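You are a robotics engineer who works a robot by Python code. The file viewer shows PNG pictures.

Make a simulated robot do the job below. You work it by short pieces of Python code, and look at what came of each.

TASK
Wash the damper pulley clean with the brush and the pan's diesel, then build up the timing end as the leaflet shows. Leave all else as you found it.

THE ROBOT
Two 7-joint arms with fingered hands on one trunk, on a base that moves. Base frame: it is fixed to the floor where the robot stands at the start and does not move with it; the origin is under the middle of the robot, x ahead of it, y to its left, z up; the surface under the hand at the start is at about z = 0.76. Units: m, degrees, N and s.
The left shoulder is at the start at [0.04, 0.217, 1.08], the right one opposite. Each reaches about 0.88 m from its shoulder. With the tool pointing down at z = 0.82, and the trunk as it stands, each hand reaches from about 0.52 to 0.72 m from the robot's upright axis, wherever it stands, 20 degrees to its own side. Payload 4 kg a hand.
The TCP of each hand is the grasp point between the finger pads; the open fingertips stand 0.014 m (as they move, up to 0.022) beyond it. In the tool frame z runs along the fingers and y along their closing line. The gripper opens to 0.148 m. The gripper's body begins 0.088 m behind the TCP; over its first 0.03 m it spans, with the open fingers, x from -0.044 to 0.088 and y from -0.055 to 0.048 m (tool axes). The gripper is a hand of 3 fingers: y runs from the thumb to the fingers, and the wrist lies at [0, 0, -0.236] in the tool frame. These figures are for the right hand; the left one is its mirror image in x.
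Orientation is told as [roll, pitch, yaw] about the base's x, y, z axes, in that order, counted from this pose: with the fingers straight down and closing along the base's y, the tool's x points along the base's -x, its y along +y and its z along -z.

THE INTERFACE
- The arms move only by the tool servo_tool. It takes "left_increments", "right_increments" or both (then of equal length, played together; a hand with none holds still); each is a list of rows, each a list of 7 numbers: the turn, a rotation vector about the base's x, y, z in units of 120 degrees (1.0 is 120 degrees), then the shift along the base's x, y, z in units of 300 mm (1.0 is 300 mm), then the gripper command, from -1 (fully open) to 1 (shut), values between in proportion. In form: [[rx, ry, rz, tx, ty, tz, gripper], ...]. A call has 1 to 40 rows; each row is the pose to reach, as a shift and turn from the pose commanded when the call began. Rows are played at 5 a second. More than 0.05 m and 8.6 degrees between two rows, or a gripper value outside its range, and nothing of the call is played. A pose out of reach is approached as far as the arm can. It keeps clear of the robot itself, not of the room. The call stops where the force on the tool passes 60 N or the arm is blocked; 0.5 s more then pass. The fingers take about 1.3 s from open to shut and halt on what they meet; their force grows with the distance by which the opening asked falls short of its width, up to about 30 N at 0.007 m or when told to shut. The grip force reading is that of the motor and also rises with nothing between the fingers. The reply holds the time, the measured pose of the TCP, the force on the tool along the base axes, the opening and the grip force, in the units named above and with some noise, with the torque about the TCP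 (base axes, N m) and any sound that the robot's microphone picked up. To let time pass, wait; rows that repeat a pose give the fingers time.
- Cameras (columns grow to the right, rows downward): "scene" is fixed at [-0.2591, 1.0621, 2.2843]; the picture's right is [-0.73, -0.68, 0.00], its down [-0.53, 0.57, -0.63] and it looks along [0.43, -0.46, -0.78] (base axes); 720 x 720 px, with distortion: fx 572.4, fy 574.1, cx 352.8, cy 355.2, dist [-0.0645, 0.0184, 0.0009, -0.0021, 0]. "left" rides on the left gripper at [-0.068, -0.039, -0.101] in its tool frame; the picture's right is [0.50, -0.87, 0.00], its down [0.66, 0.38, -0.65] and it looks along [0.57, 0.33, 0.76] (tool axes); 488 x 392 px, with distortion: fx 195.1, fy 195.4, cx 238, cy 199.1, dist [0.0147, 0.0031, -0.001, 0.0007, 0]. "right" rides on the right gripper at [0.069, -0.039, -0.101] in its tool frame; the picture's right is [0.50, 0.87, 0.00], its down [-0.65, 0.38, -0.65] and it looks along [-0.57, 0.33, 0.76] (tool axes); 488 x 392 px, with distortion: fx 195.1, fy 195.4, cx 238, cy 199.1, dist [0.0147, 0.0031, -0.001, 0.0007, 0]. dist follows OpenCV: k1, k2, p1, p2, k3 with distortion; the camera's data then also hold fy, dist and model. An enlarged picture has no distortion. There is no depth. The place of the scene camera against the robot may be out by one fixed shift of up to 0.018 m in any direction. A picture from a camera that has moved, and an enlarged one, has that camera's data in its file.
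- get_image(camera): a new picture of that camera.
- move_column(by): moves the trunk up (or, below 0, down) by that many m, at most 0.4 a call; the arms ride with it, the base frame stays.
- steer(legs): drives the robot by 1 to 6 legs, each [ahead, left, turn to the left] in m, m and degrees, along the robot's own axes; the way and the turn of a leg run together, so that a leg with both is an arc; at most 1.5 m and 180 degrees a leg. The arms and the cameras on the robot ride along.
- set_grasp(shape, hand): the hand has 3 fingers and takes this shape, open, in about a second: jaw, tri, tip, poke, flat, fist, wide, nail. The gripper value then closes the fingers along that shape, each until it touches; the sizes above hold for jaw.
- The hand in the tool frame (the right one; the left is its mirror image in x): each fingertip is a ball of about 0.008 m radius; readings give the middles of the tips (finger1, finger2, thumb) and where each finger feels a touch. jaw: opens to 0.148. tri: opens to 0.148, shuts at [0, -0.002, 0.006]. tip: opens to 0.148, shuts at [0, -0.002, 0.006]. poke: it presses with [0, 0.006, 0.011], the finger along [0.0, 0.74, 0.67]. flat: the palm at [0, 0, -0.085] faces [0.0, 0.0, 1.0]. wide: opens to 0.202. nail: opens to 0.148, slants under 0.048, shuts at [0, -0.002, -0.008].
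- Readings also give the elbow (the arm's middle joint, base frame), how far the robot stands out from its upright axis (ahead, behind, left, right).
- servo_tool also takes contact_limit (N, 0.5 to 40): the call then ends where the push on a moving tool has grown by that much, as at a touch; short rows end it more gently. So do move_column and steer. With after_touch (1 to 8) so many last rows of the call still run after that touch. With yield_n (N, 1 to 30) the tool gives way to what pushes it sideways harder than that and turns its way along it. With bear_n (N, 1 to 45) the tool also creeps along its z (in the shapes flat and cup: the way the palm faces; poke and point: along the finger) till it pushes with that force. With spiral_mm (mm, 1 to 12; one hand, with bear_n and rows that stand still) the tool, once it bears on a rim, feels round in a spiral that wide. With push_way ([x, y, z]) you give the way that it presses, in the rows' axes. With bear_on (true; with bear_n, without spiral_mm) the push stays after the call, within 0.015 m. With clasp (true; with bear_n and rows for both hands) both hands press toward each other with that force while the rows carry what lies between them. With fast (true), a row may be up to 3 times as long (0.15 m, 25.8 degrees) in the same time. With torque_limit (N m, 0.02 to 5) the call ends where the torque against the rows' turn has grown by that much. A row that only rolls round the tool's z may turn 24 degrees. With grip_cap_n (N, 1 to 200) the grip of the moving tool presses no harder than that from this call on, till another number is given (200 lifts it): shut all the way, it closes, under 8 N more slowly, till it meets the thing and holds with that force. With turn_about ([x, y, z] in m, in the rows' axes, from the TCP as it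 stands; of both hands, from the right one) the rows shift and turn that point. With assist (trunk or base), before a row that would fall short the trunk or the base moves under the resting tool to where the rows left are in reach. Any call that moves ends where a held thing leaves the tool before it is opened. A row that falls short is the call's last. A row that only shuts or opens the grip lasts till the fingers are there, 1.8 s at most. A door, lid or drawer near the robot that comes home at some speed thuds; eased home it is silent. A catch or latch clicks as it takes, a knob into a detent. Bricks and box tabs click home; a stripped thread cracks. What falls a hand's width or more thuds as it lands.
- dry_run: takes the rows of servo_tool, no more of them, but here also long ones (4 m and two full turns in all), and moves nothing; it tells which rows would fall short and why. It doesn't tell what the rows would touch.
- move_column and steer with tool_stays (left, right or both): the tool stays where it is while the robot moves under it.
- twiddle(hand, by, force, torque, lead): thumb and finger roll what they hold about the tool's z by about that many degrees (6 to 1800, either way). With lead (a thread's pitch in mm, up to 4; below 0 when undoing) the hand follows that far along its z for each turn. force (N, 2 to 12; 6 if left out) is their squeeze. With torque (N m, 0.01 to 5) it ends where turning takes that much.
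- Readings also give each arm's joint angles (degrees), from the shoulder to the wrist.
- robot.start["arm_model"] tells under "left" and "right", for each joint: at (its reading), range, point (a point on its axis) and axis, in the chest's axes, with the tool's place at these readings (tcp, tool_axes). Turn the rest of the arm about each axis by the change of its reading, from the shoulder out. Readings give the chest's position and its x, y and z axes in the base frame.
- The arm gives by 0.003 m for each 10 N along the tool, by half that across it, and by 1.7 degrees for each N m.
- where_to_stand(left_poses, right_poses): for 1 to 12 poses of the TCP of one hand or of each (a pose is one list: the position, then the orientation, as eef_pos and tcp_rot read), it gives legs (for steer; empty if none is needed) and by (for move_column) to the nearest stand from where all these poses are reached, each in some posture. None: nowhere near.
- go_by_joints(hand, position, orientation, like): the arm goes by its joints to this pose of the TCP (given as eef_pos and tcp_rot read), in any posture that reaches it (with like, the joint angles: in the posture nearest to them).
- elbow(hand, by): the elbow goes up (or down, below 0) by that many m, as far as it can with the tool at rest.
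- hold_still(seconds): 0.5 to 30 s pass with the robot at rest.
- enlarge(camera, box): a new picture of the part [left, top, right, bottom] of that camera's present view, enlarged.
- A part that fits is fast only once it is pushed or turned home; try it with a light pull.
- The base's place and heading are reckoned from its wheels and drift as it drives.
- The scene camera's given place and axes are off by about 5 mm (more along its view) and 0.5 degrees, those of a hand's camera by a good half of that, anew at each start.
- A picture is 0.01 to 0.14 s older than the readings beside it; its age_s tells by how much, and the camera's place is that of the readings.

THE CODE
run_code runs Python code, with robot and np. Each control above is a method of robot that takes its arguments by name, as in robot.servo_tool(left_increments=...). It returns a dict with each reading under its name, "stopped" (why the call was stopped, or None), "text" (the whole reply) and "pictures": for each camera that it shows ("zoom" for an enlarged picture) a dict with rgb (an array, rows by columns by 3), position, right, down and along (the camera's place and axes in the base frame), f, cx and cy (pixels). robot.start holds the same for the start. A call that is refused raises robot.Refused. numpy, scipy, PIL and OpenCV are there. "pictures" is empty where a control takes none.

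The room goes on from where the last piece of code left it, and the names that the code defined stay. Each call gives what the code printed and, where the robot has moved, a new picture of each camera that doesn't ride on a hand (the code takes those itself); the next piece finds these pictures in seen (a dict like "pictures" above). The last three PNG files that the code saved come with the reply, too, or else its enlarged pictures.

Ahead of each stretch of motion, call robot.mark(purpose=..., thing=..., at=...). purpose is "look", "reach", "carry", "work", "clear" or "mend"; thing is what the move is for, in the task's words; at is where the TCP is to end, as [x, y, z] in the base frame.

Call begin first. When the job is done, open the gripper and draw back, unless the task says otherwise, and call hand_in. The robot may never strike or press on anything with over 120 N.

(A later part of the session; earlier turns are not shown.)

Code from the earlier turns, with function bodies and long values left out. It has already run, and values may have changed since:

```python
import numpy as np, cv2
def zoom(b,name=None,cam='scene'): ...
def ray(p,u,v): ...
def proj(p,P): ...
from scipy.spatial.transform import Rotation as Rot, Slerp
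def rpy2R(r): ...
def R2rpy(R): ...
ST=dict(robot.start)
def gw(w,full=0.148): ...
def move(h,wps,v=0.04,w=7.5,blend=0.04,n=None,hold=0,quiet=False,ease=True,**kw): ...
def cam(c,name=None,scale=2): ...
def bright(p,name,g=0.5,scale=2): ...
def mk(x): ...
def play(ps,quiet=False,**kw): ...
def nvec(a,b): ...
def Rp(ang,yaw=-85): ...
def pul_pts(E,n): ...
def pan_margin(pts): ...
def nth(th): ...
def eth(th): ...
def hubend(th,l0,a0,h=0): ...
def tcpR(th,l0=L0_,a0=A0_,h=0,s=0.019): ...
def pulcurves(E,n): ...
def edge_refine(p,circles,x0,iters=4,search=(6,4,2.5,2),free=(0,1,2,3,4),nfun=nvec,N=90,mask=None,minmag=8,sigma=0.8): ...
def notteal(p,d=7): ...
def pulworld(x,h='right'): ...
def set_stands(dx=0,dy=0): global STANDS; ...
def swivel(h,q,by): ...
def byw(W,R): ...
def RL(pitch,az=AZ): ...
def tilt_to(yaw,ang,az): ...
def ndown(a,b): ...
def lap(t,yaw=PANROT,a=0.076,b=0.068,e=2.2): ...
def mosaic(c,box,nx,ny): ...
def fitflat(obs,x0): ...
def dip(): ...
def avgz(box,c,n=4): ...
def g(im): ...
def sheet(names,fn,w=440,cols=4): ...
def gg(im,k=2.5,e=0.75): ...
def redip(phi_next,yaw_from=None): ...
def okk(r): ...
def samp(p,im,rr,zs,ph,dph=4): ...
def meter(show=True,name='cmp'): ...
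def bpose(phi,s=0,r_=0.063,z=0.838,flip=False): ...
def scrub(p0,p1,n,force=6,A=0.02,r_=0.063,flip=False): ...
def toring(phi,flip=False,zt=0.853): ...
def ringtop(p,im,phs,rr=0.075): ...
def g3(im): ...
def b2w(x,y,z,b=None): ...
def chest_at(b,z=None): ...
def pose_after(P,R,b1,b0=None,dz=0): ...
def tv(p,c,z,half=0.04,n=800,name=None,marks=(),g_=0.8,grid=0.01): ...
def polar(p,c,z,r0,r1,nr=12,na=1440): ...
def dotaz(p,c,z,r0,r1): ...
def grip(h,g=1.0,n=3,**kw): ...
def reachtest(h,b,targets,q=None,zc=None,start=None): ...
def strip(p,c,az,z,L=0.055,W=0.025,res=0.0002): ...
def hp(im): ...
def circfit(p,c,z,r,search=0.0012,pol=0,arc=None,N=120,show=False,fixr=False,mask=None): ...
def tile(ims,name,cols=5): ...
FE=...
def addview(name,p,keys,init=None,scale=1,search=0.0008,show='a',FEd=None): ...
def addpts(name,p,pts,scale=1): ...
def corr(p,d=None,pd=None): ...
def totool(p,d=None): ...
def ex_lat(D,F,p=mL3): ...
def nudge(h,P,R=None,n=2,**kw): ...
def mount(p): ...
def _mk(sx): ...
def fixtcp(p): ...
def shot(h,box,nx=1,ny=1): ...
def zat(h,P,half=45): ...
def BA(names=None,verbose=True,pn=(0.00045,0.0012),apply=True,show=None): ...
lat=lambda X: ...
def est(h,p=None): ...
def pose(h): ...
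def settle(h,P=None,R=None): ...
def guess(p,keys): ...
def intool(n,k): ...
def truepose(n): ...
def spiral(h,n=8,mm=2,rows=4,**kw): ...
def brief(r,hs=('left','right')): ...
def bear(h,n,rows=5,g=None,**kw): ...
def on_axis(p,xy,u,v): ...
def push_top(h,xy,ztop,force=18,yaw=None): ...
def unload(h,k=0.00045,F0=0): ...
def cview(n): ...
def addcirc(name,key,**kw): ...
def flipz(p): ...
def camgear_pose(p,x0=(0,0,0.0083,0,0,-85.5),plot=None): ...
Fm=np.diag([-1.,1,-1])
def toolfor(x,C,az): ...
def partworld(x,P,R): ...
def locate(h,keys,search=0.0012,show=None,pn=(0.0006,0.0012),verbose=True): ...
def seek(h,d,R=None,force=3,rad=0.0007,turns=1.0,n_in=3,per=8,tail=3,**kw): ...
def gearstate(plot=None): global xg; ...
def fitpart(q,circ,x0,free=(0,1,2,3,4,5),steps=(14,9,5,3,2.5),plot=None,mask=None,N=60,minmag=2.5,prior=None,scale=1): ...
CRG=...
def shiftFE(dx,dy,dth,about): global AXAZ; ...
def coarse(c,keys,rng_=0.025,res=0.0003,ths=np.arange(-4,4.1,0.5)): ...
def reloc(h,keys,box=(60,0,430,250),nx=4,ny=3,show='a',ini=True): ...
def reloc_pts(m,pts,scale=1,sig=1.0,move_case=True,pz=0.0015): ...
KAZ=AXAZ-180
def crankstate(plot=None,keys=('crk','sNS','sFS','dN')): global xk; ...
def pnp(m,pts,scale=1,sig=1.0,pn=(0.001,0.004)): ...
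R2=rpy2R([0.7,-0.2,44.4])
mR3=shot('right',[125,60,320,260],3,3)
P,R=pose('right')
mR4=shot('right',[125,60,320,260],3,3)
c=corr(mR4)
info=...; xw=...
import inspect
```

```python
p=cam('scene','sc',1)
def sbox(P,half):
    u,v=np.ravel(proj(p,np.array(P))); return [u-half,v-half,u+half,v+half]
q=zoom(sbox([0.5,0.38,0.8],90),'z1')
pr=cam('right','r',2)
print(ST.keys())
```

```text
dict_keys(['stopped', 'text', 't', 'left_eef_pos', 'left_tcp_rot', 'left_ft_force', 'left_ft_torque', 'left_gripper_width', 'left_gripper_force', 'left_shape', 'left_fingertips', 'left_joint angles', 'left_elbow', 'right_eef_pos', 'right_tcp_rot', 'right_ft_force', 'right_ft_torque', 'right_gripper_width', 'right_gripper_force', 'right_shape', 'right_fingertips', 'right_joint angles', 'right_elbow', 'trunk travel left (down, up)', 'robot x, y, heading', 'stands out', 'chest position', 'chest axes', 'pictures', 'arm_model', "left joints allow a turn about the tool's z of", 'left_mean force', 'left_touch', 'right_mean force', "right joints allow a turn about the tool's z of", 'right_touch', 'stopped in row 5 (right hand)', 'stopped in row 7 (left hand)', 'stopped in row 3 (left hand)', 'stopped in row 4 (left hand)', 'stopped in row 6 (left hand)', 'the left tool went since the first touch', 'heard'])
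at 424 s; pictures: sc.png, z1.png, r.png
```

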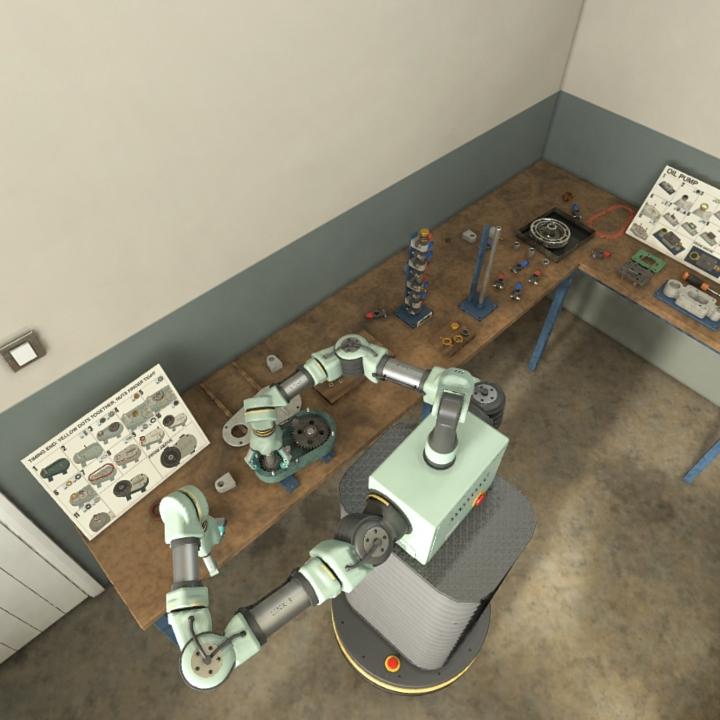

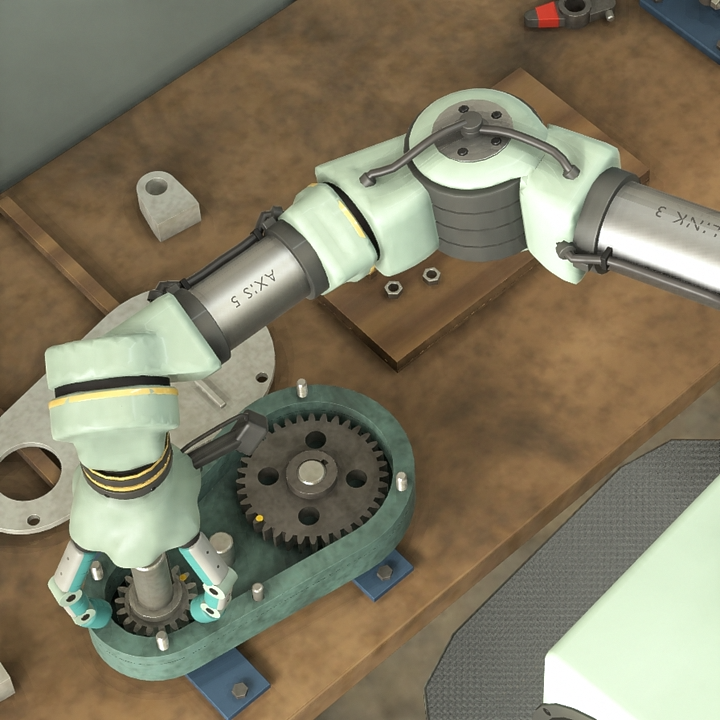

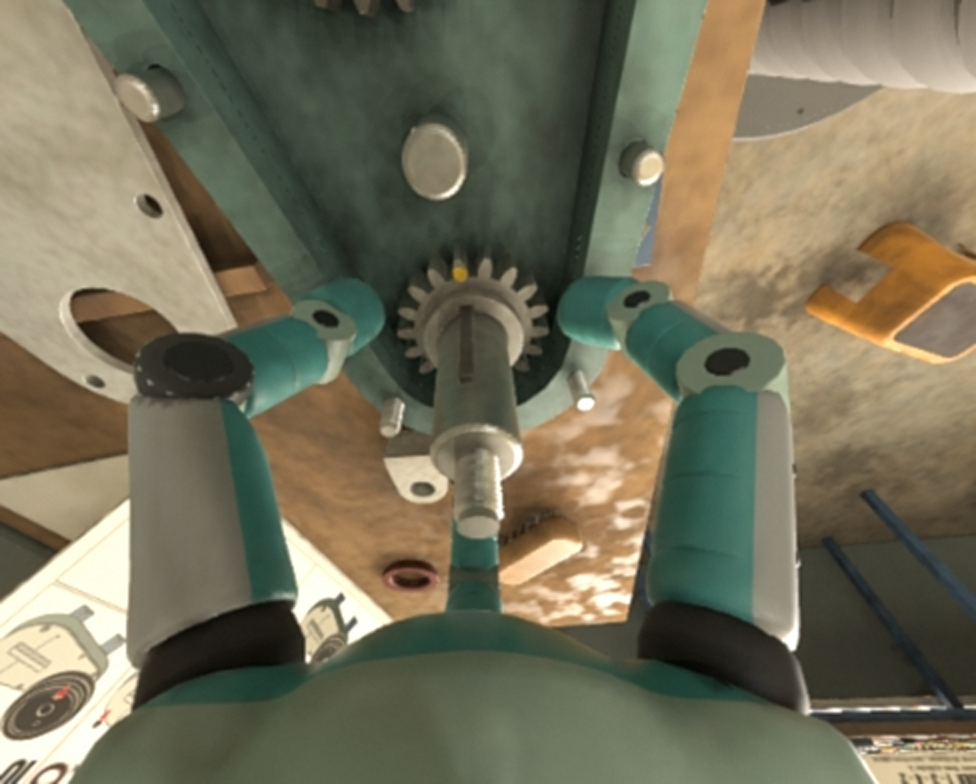

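```python
m=shot('scene',[15,355,220,545],2,2) if False else None
a=zoom([20,360,215,545],'z1')
b=zoom([20,410,130,520],'z2')
c=zoom([90,360,200,470],'z3')
```

```text
at 424 s; pictures: z1.png, z2.png, z3.png
```

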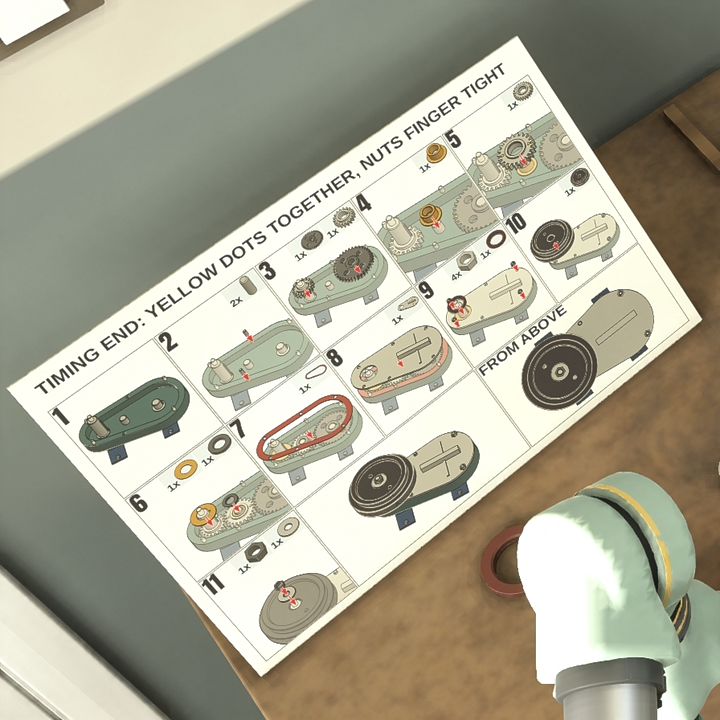

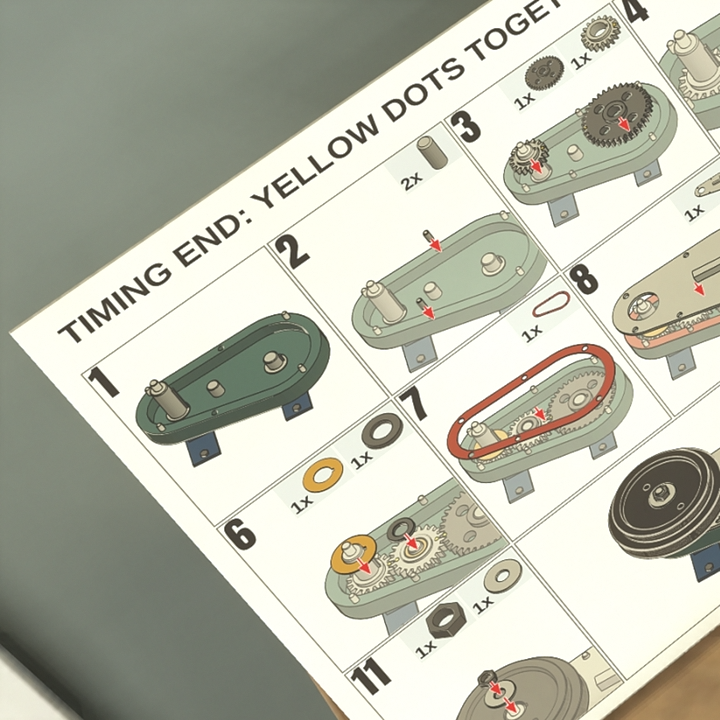

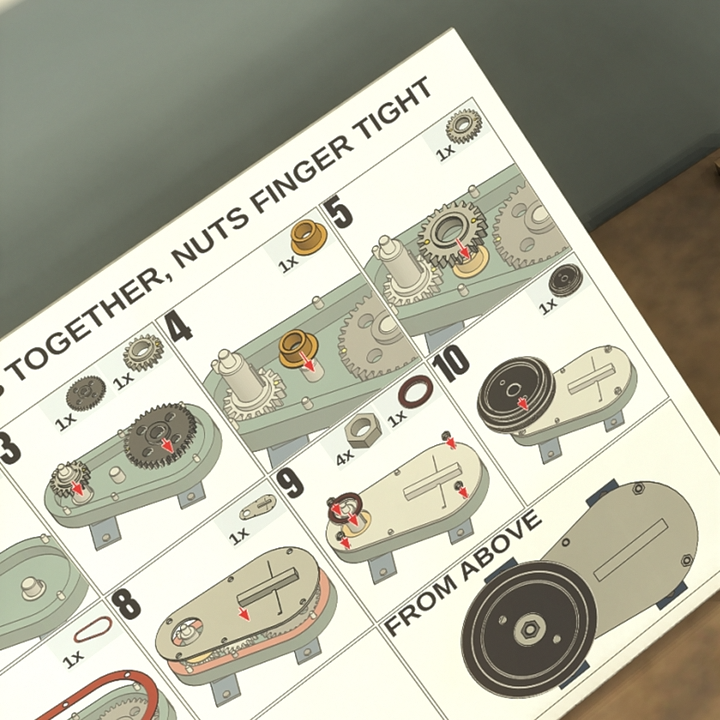

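```python
a=zoom([112,375,182,445],'z1')
b=zoom([50,460,110,520],'z2')
```

```text
at 424 s; pictures: z1.png, z2.png
```

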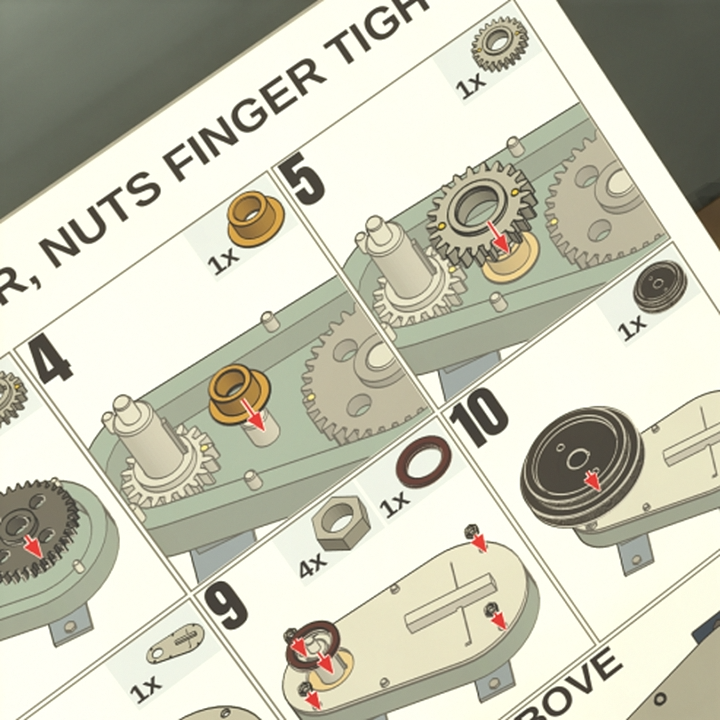

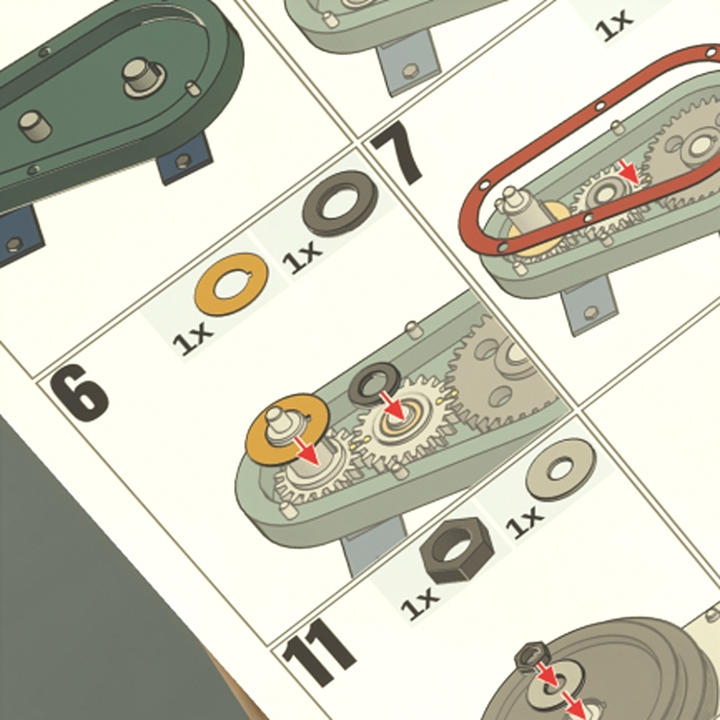

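```python
m=shot('right',[0,0,488,392],1,1); t=totool(m)
bright(m,'a',0.7,1); print(np.asarray(m['rgb']).shape, ST['right_fingertips'])
sc=np.asarray(m['rgb']).shape[1]/976
def onplane(t,u,v,az,off):
    o,d=ray(t,u,v); e=np.array([np.cos(np.radians(az)),np.sin(np.radians(az)),0]); n=np.array([-e[1],e[0],0])
    if (o@n)<0: n=-n
    X=o+d*((off-o@n)/(d@n)); return round(X@e,4),round(X[2],4)
for az,pts in [(-90,[(325,320),(190,360),(360,320)]),(30,[(637,299),(728,361),(590,310)])]:
    for off in(0,0.009,0.012): print(az,off,[onplane(t,u*sc,v*sc,az,off) for u,v in pts])
```

```text
(392, 488, 3) [[0.0364, 0.0198, 0.0063], [-0.0349, 0.0206, 0.0055], [-0.0002, -0.0419, 0.0064]]
-90 0 [(np.float64(0.0491), np.float64(-0.0059)), (np.float64(0.0678), np.float64(-0.0383)), (np.float64(0.0406), np.float64(0.0015))]
-90 0.009 [(np.float64(0.048), np.float64(-0.0184)), (np.float64(0.0643), np.float64(-0.0468)), (np.float64(0.0405), np.float64(-0.0119))]
-90 0.012 [(np.float64(0.0476), np.float64(-0.0226)), (np.float64(0.0632), np.float64(-0.0496)), (np.float64(0.0405), np.float64(-0.0164))]
30 0 [(np.float64(0.0549), np.float64(0.0012)), (np.float64(0.0634), np.float64(-0.0356)), (np.float64(0.0417), np.float64(0.0067))]
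30 0.009 [(np.float64(0.0532), np.float64(-0.0124)), (np.float64(0.0607), np.float64(-0.0445)), (np.float64(0.0417), np.float64(-0.0076))]
30 0.012 [(np.float64(0.0527), np.float64(-0.0169)), (np.float64(0.0598), np.float64(-0.0475)), (np.float64(0.0417), np.float64(-0.0124))]
at 424 s; pictures: a.png
```

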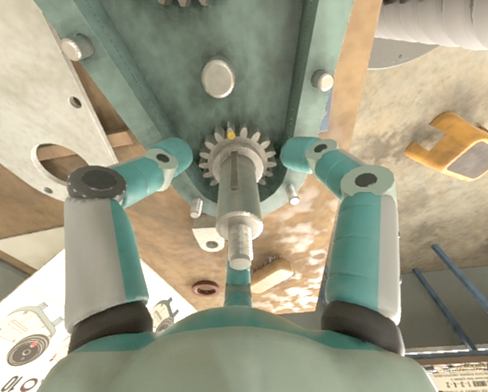

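```python
b=ST['robot x, y, heading']; print(b, ST['right_joint angles'])
for yw in(-5,114.8):
    reachtest('right',b,[('up',[0.459,0.63,0.86],44),('bush',[0.522,0.206,0.798],yw),('post',[0.4528,0.567,0.822],yw)])
```

```text
[-0.0112, 0.5088, -0.8] [84.6, -6.1, -93.3, 75.5, -126.1, 102.3, 94.8]
  up         q [  86.   -7.  -94.   73. -125.  104.   93.] elbow [0.38 0.36 1.12] err 0.000 clr 0.408
  bush       q [  78.   45.  -90.   84. -127.   97.  105.] elbow [0.29 0.05 1.08] err 0.000 clr 0.188
  post       q [  78.    3.  -90.   85. -136.  108.  142.] elbow [0.38 0.3  1.07] err 0.000 clr 0.196
  up         q [  86.   -7.  -94.   73. -125.  104.   93.] elbow [0.38 0.36 1.12] err 0.000 clr 0.408
  bush       q [  88.   43. -108.   84. -113.   84.   -9.] elbow [0.3  0.06 1.12] err 0.000 clr 0.188
  post       q [  87.    2. -102.   85. -119.   92.   30.] elbow [0.39 0.3  1.12] err 0.000 clr 0.194
at 424 s; pictures: none, as the robot has not moved
```

```python
P,R=pose('right'); B=np.array(FE['bush'][:3])
robot.mark(purpose='reach',thing='brass bush',at=[B[0],B[1],0.799])
r=move('right',[([P[0],P[1]-0.002,0.935],None,None),([0.505,0.32,0.925],[0,0,5],gw(0.048)),([B[0],B[1],0.838],[0,0,-5],gw(0.046))],v=0.045,blend=0.025)
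q=zat('right',B,50); c=corr(q)
c2,r2,qq=circfit(c,B,B[2],0.0125,0.003); print(c2,r2,qq)
tv(c,B,B[2],0.03,700,'a',marks=[(*c2[:2],r2)]); bright(q,'b',0.8,1)
```

```text
t=428.3 stop=None
 right P=[0.521, 0.2028, 0.8387] rot=[-0.5, -0.1, -4.6] F=[0.6, -0.1, 0.3] T=[0.02, 0.04, 0.01] w=0.0461 gf=0.0
[0.5166456  0.20696292 0.79769436] 0.01376916057334662 0.88
at 428 s; pictures: scene, a.png, b.png
```

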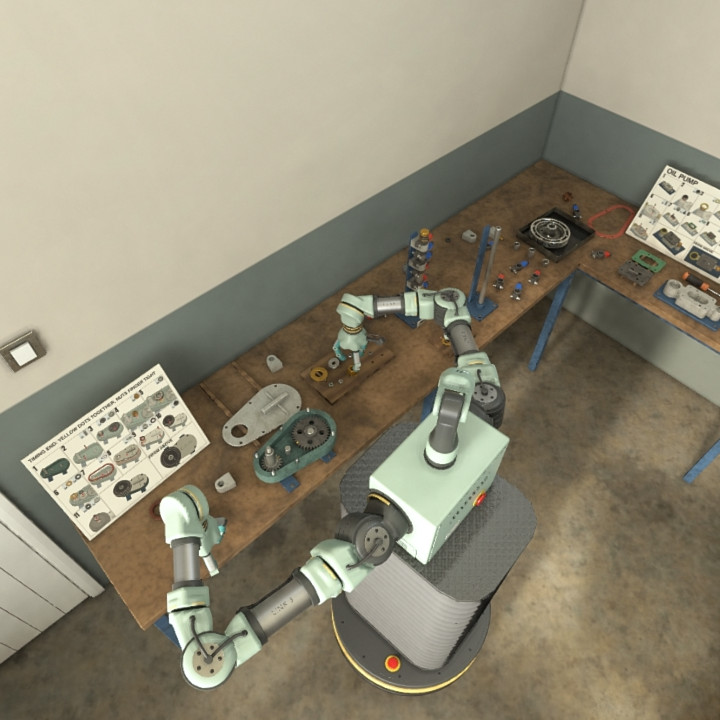

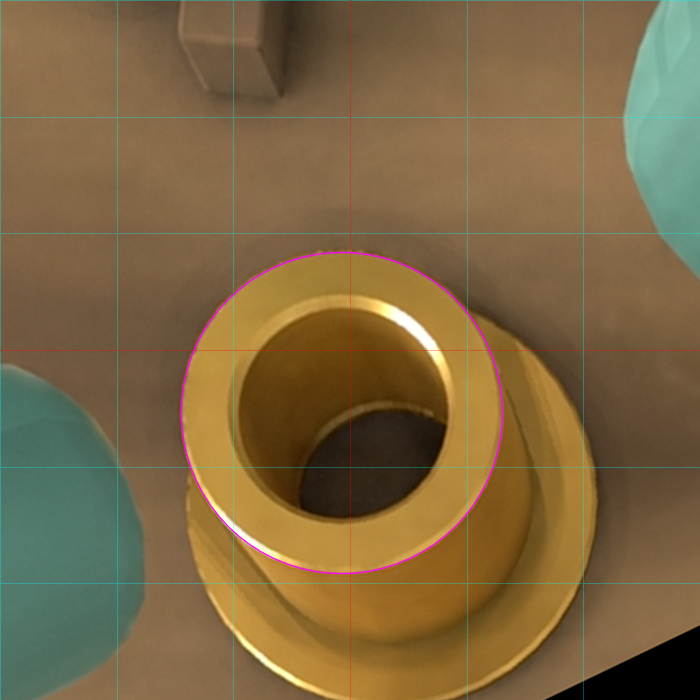

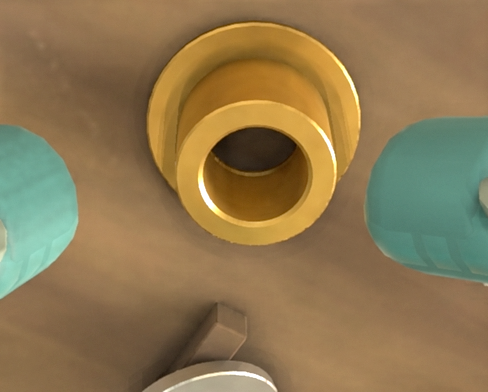

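```python
for z in(0.777,0.780,0.783):
    print(z,circfit(c,c2,z,0.02,0.003,arc=(-155,90)))
print(circfit(c,c2,0.7977,0.009,0.0006,arc=(-155,70)))
mB=shot('right',[0,0,488,300],4,3); cB=corr(mB); bright(mB,'a',0.8,1)
tv(cB,[0.55,0.2],0.784,0.14,900,'b',grid=0.02)
```

```text
0.777 (array([0.51800523, 0.20739549, 0.777     ]), np.float64(0.020086132032807385), 0.98)
0.78 (array([0.51670699, 0.2067207 , 0.78      ]), np.float64(0.019728330663995913), 0.98)
0.783 (array([0.5154136 , 0.20605749, 0.783     ]), np.float64(0.01937218669860809), 0.98)
(array([0.51651398, 0.20684645, 0.7977    ]), np.float64(0.008959053991363977), 1.0)
at 428 s; pictures: a.png, b.png
```

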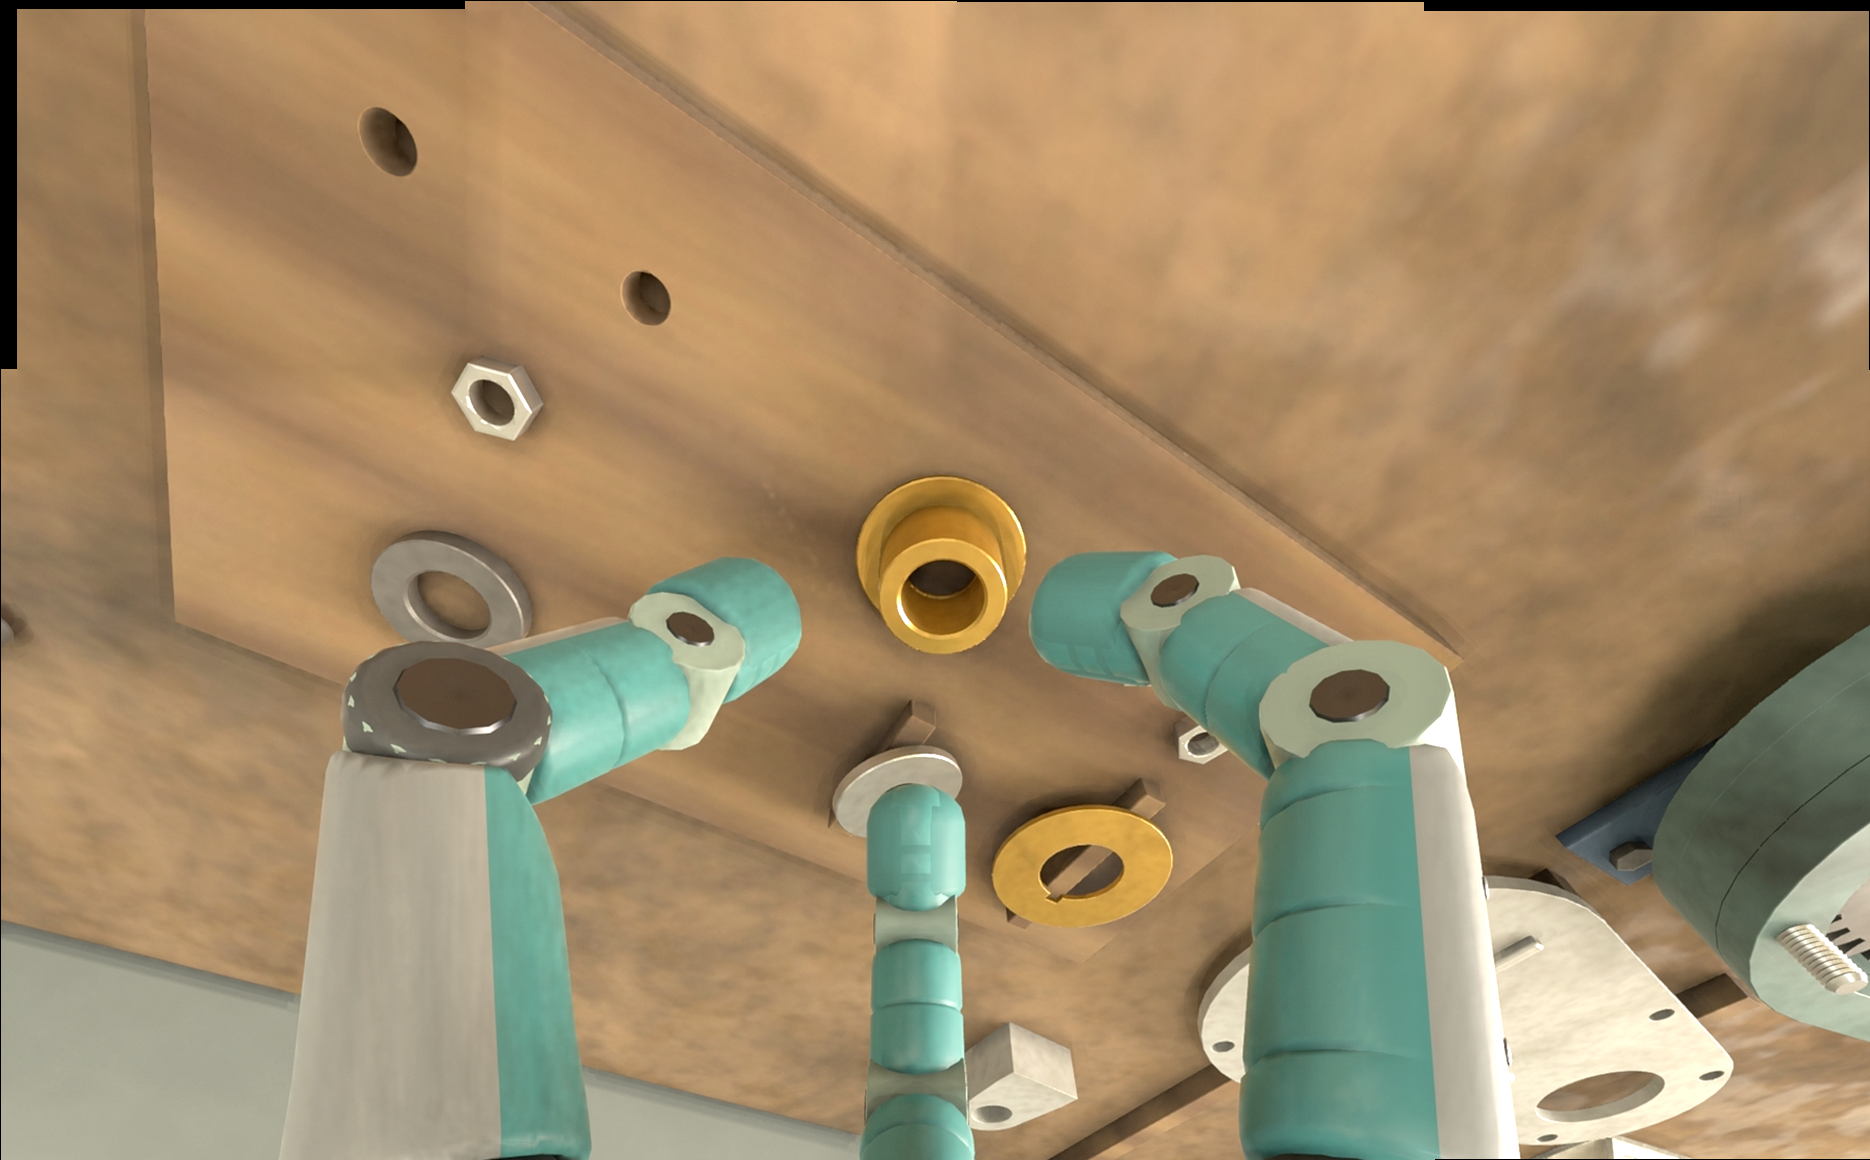

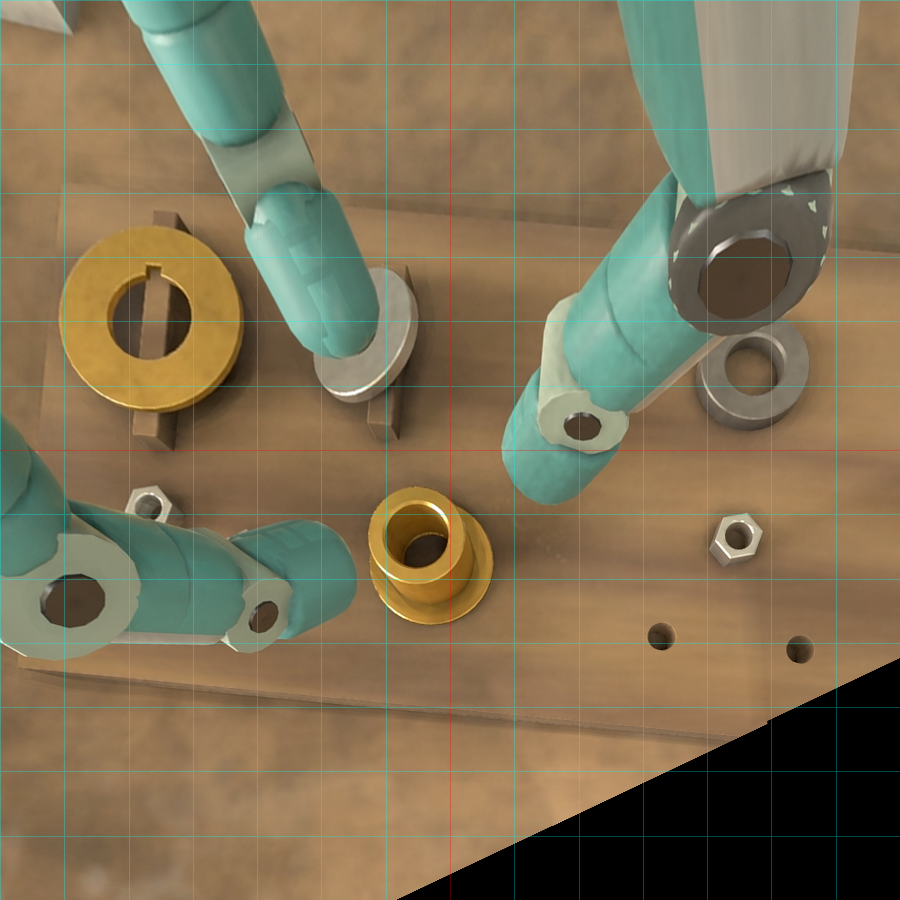

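```python
B=np.array([0.5166,0.2068,0.7977]); settle('right',*q['tcp'])
r=move('right',[(B+[0,0,0.018],[0,0,-5],gw(0.042)),(B+[0,0,-0.0005],[0,0,-5],gw(0.036))],v=0.018,blend=0.008,quiet=True)
r=grip('right',1.0,2,grip_cap_n=20)
q=shot('right',[150,60,350,220],2,2); bright(q,'a',0.8,1)
```

```text
t=431.0 stop=None
 right P=[0.5185, 0.2086, 0.7969] rot=[0.2, 0.1, -5.1] F=[-1.1, -0.2, 0.9] T=[-0.01, 0.04, -0.01] w=0.0234 gf=13.8
 | right_mean force: [0.05, -0.04, 0.18]
 | right_touch: [[0.0113, 0.0066, 0.0046], [-0.0118, 0.008, 0.0064], [-0.0002, -0.0137, 0.0046]]
 tips [[0.0169, 0.0101, 0.0052], [-0.0163, 0.0102, 0.0064], [0.0003, -0.0189, 0.005]]
at 431 s; pictures: scene, a.png
```

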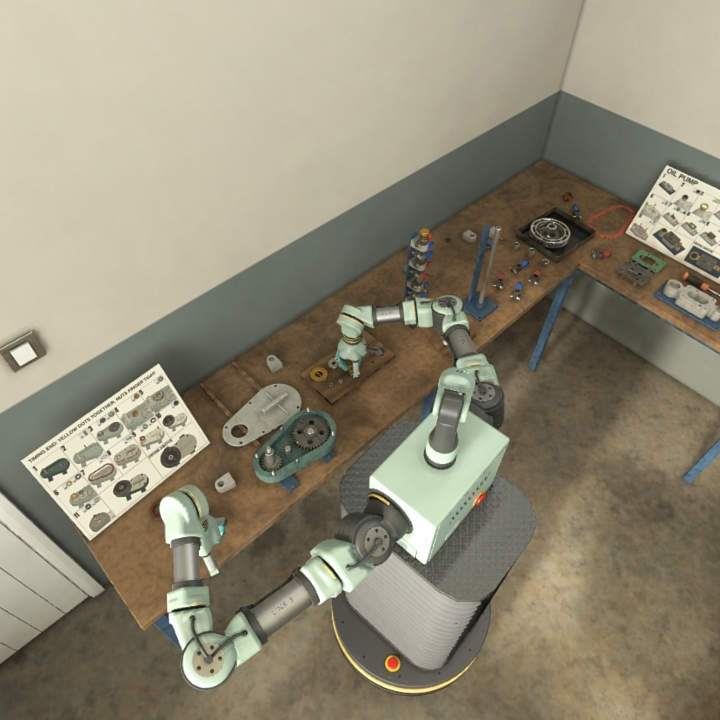

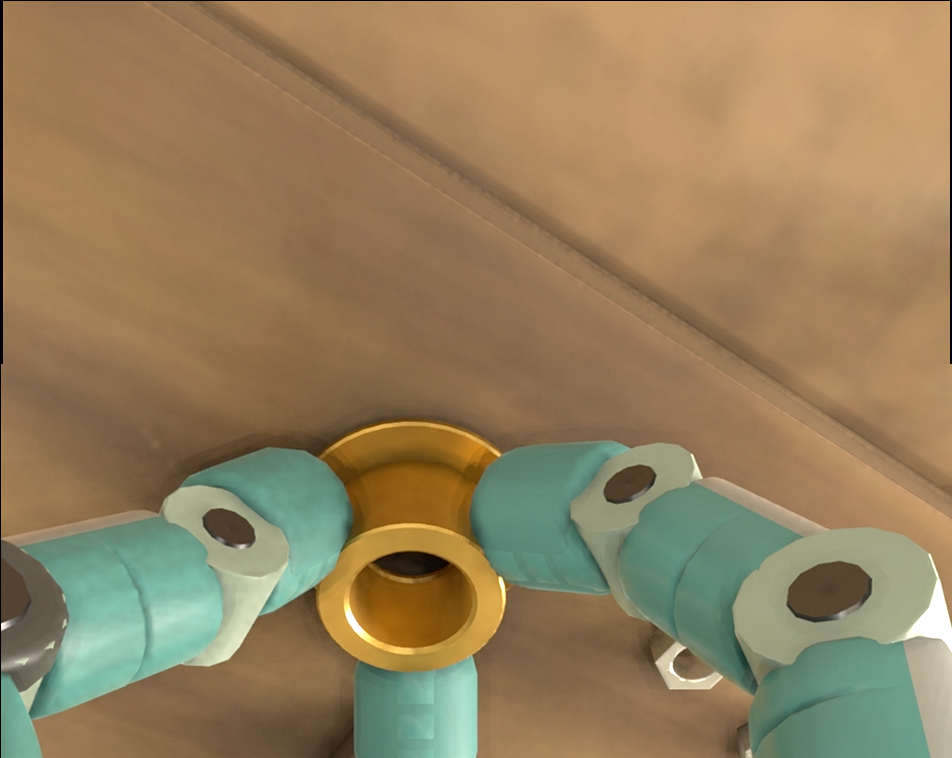

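```python
P,R=pose('right'); I=np.array(FE['idl'][:3])
robot.mark(purpose='carry',thing='brass bush',at=[I[0],I[1],0.821])
r=move('right',[(P+[0,0,0.05],None,None),([0.495,0.36,0.895],[0,0,-5],None),([I[0],I[1],0.892],[0,0,-5],None)],v=0.04,blend=0.03)
m=shot('right',[60,0,430,250],4,3); bright(m,'a',0.8,1)
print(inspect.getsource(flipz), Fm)
```

```text
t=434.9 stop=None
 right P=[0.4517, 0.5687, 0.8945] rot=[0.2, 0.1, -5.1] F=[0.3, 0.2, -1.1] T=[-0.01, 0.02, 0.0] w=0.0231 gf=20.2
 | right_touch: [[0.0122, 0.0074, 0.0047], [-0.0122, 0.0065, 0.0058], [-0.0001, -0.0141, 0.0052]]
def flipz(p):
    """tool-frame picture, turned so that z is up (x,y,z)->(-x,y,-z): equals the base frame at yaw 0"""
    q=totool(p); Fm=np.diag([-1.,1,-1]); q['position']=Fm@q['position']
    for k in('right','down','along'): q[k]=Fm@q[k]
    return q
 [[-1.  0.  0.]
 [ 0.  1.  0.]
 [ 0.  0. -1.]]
at 435 s; pictures: scene, a.png
```

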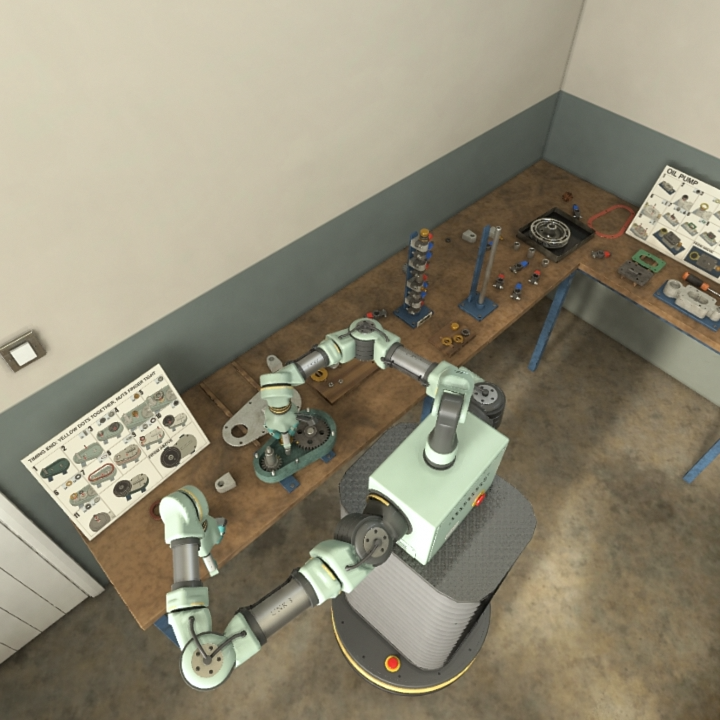

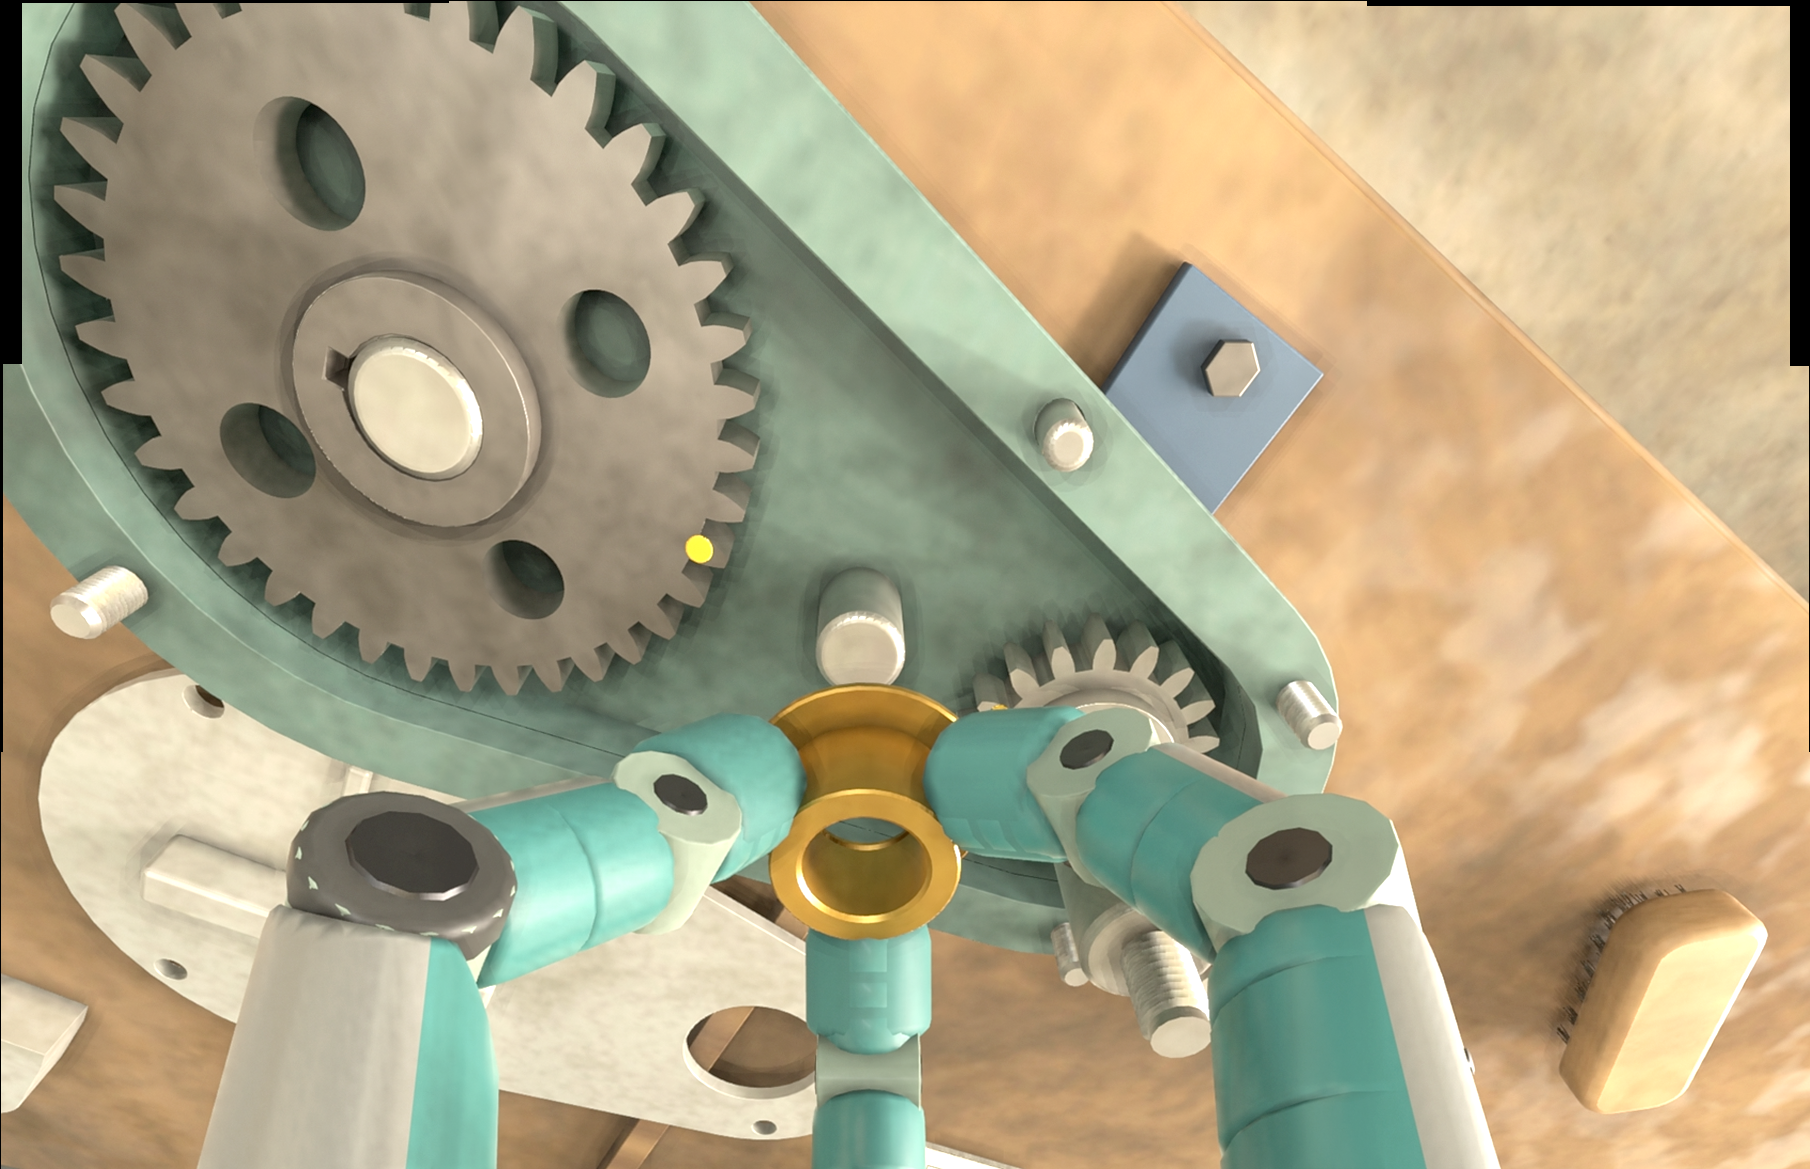

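```python
print(guess(m,['sFB','sNS','crk','cam','dN','idl']))
Pt,Rt=locate('right',['sFB','sNS','crk','cam'],show='a'); print(Pt,R2rpy(Rt), m['tcp'][0],m['read'][0])
q=shot('right',[195,135,285,207],1,1); f=flipz(q)
CB=[(0,0,0,0.01377,25,150),(0,0,0,0.00896,-155,80),(0,0,-0.0177,0.0197,-150,50)]
xb,s=fitpart(f,CB,[0,0,0.001,0,0,0],free=(0,1,2,3,4),plot='b',scale=2); print(xb,s)
c=corr(m,pd=np.r_[Pt-m['tcp'][0],Rot.from_matrix(Rt@m['tcp'][1].T).as_rotvec()])
tv(c,I,0.8272,0.02,600,'c',marks=[(*I[:2],0.0073),(*I[:2],0.0087)])
```

```text
{'sFB': (np.float64(69.39117701751616), np.float64(635.1024309027057)), 'sNS': (np.float64(1326.807710866782), np.float64(743.4098808318065)), 'crk': (np.float64(1179.4760730726305), np.float64(1048.430023976746)), 'cam': (np.float64(409.0735474273974), np.float64(424.08469336338817)), 'dN': (np.float64(1068.3710923870551), np.float64(454.7985029214401)), 'idl': (np.float64(857.8537302057949), np.float64(666.5454236599452))}
   sFB [-3.   0.3] r 0.0030 0.85
   sNS [-1.1 -1.7] r 0.0029 0.87
   crk [-2.3 -1.4] r 0.0048 0.87
   cam [-2.1  0.5] r 0.0094 0.75
[0.45299555 0.56919268 0.89414432] [ 0.21928714  0.01867906 -4.99843555] [0.45167476 0.56890912 0.89274899] [0.4517 0.5687 0.8945]
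[-0.00066481 -0.00096383  0.00141545  0.06775166 -0.52242604  0.        ] n 62 med 0.04 mm, good 0.89
at 435 s; pictures: a.png, b.png, c.png
```

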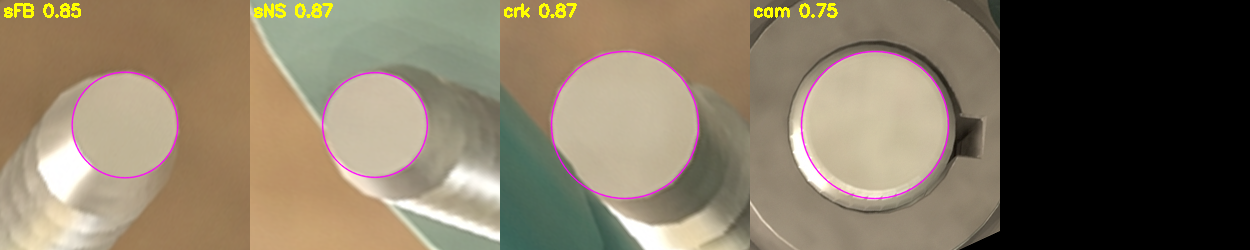

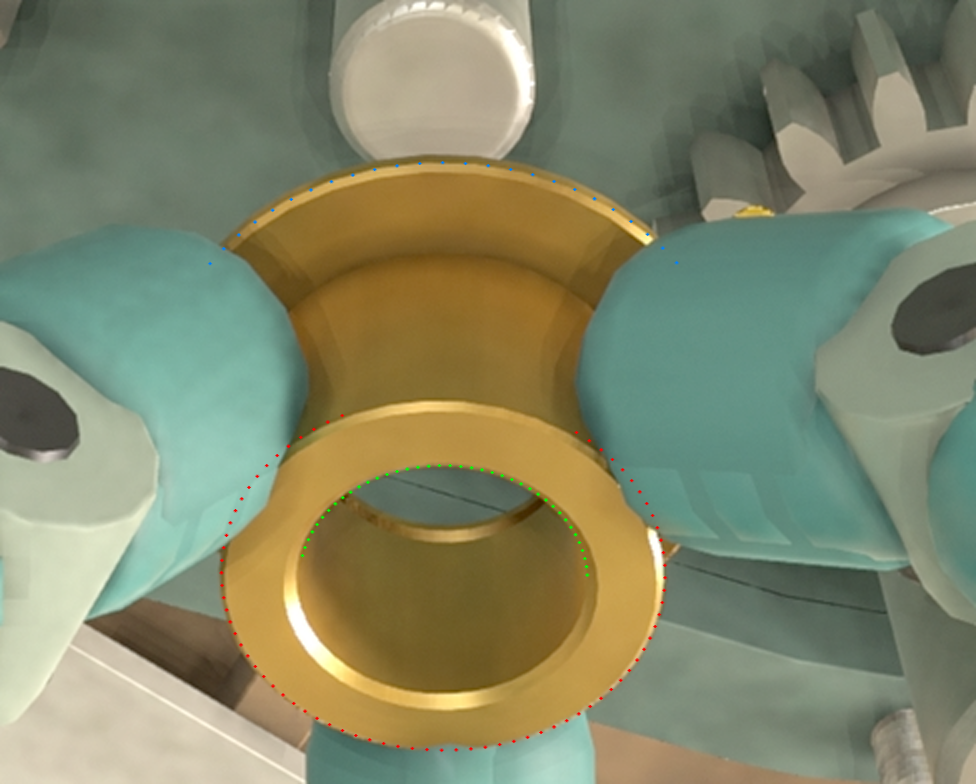

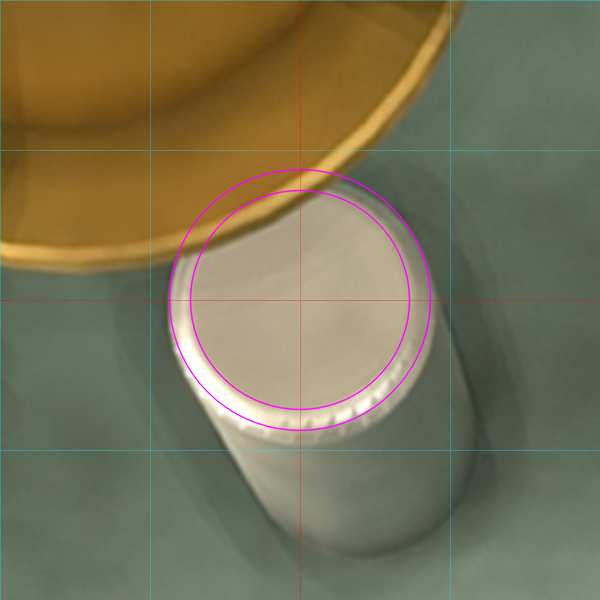

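```python
T=np.array([I[0]-0.0003,I[1],0.8272+0.0207+0.002]); Pg,Rg=toolfor(xb,T,-5)
r=move('right',[(Pg,Rg,None)],v=0.02)
Pt,Rt=locate('right',['sFB','sNS','crk','cam'],show='a'); print(Pt,Pg,partworld(xb,Pt,Rt),T)
```

```text
t=436.2 stop=None
 right P=[0.4525, 0.5658, 0.8471] rot=[-0.2, 0.3, -5.1] F=[-0.5, 0.5, -1.0] T=[-0.01, 0.02, -0.02] w=0.0231 gf=19.8
 | right_touch: [[0.0115, 0.0065, 0.0049], [-0.0122, 0.0088, 0.0063], [0.0003, -0.0141, 0.0052]]
   sFB [-1.9  1.4] r 0.0030 0.91
   sNS [-0.9  0.6] r 0.0029 0.93
   crk [ 2.3 -0.1] r 0.0055 0.23
   cam [-0.7  1.2] r 0.0096 0.5
[0.45374647 0.56509204 0.84769695] [0.45325833 0.56779348 0.84847741] (array([0.45300916, 0.56419757, 0.84912199]), array([-0.23423386, -0.1293442 , -5.08700076])) [0.45252507 0.56689181 0.8499    ]
at 436 s; pictures: scene, a.png
```

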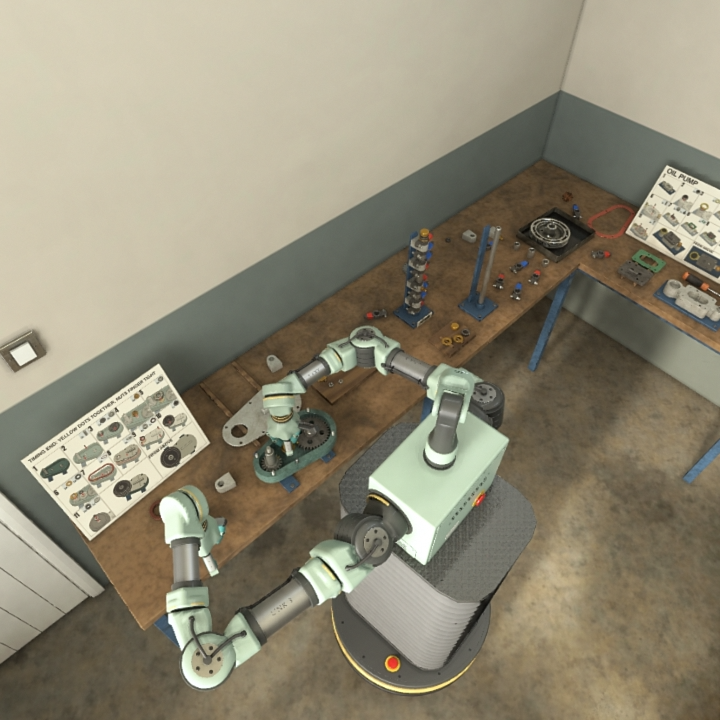

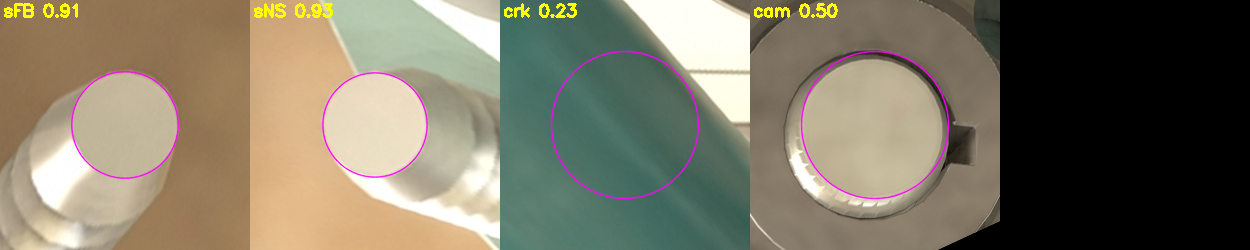

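```python
d=T-partworld(xb,Pt,Rt)[0]
r=seek('right',d,Rg,force=6,turns=0,n_in=2,tail=10)
```

```text
t=439.0 stop=None
 right P=[0.4528, 0.5686, 0.8296] rot=[0.1, 0.7, -5.0] F=[-3.6, 0.3, 0.1] T=[0.02, 0.03, 0.04] w=0.0231 gf=19.8
 | right_mean force: [-1.61, 0.45, 0.32]
 | right_touch: [[0.0123, 0.0063, 0.0055], [-0.012, 0.0071, 0.0053], [0.0006, -0.0132, 0.0051]]
at 439 s; pictures: scene
```

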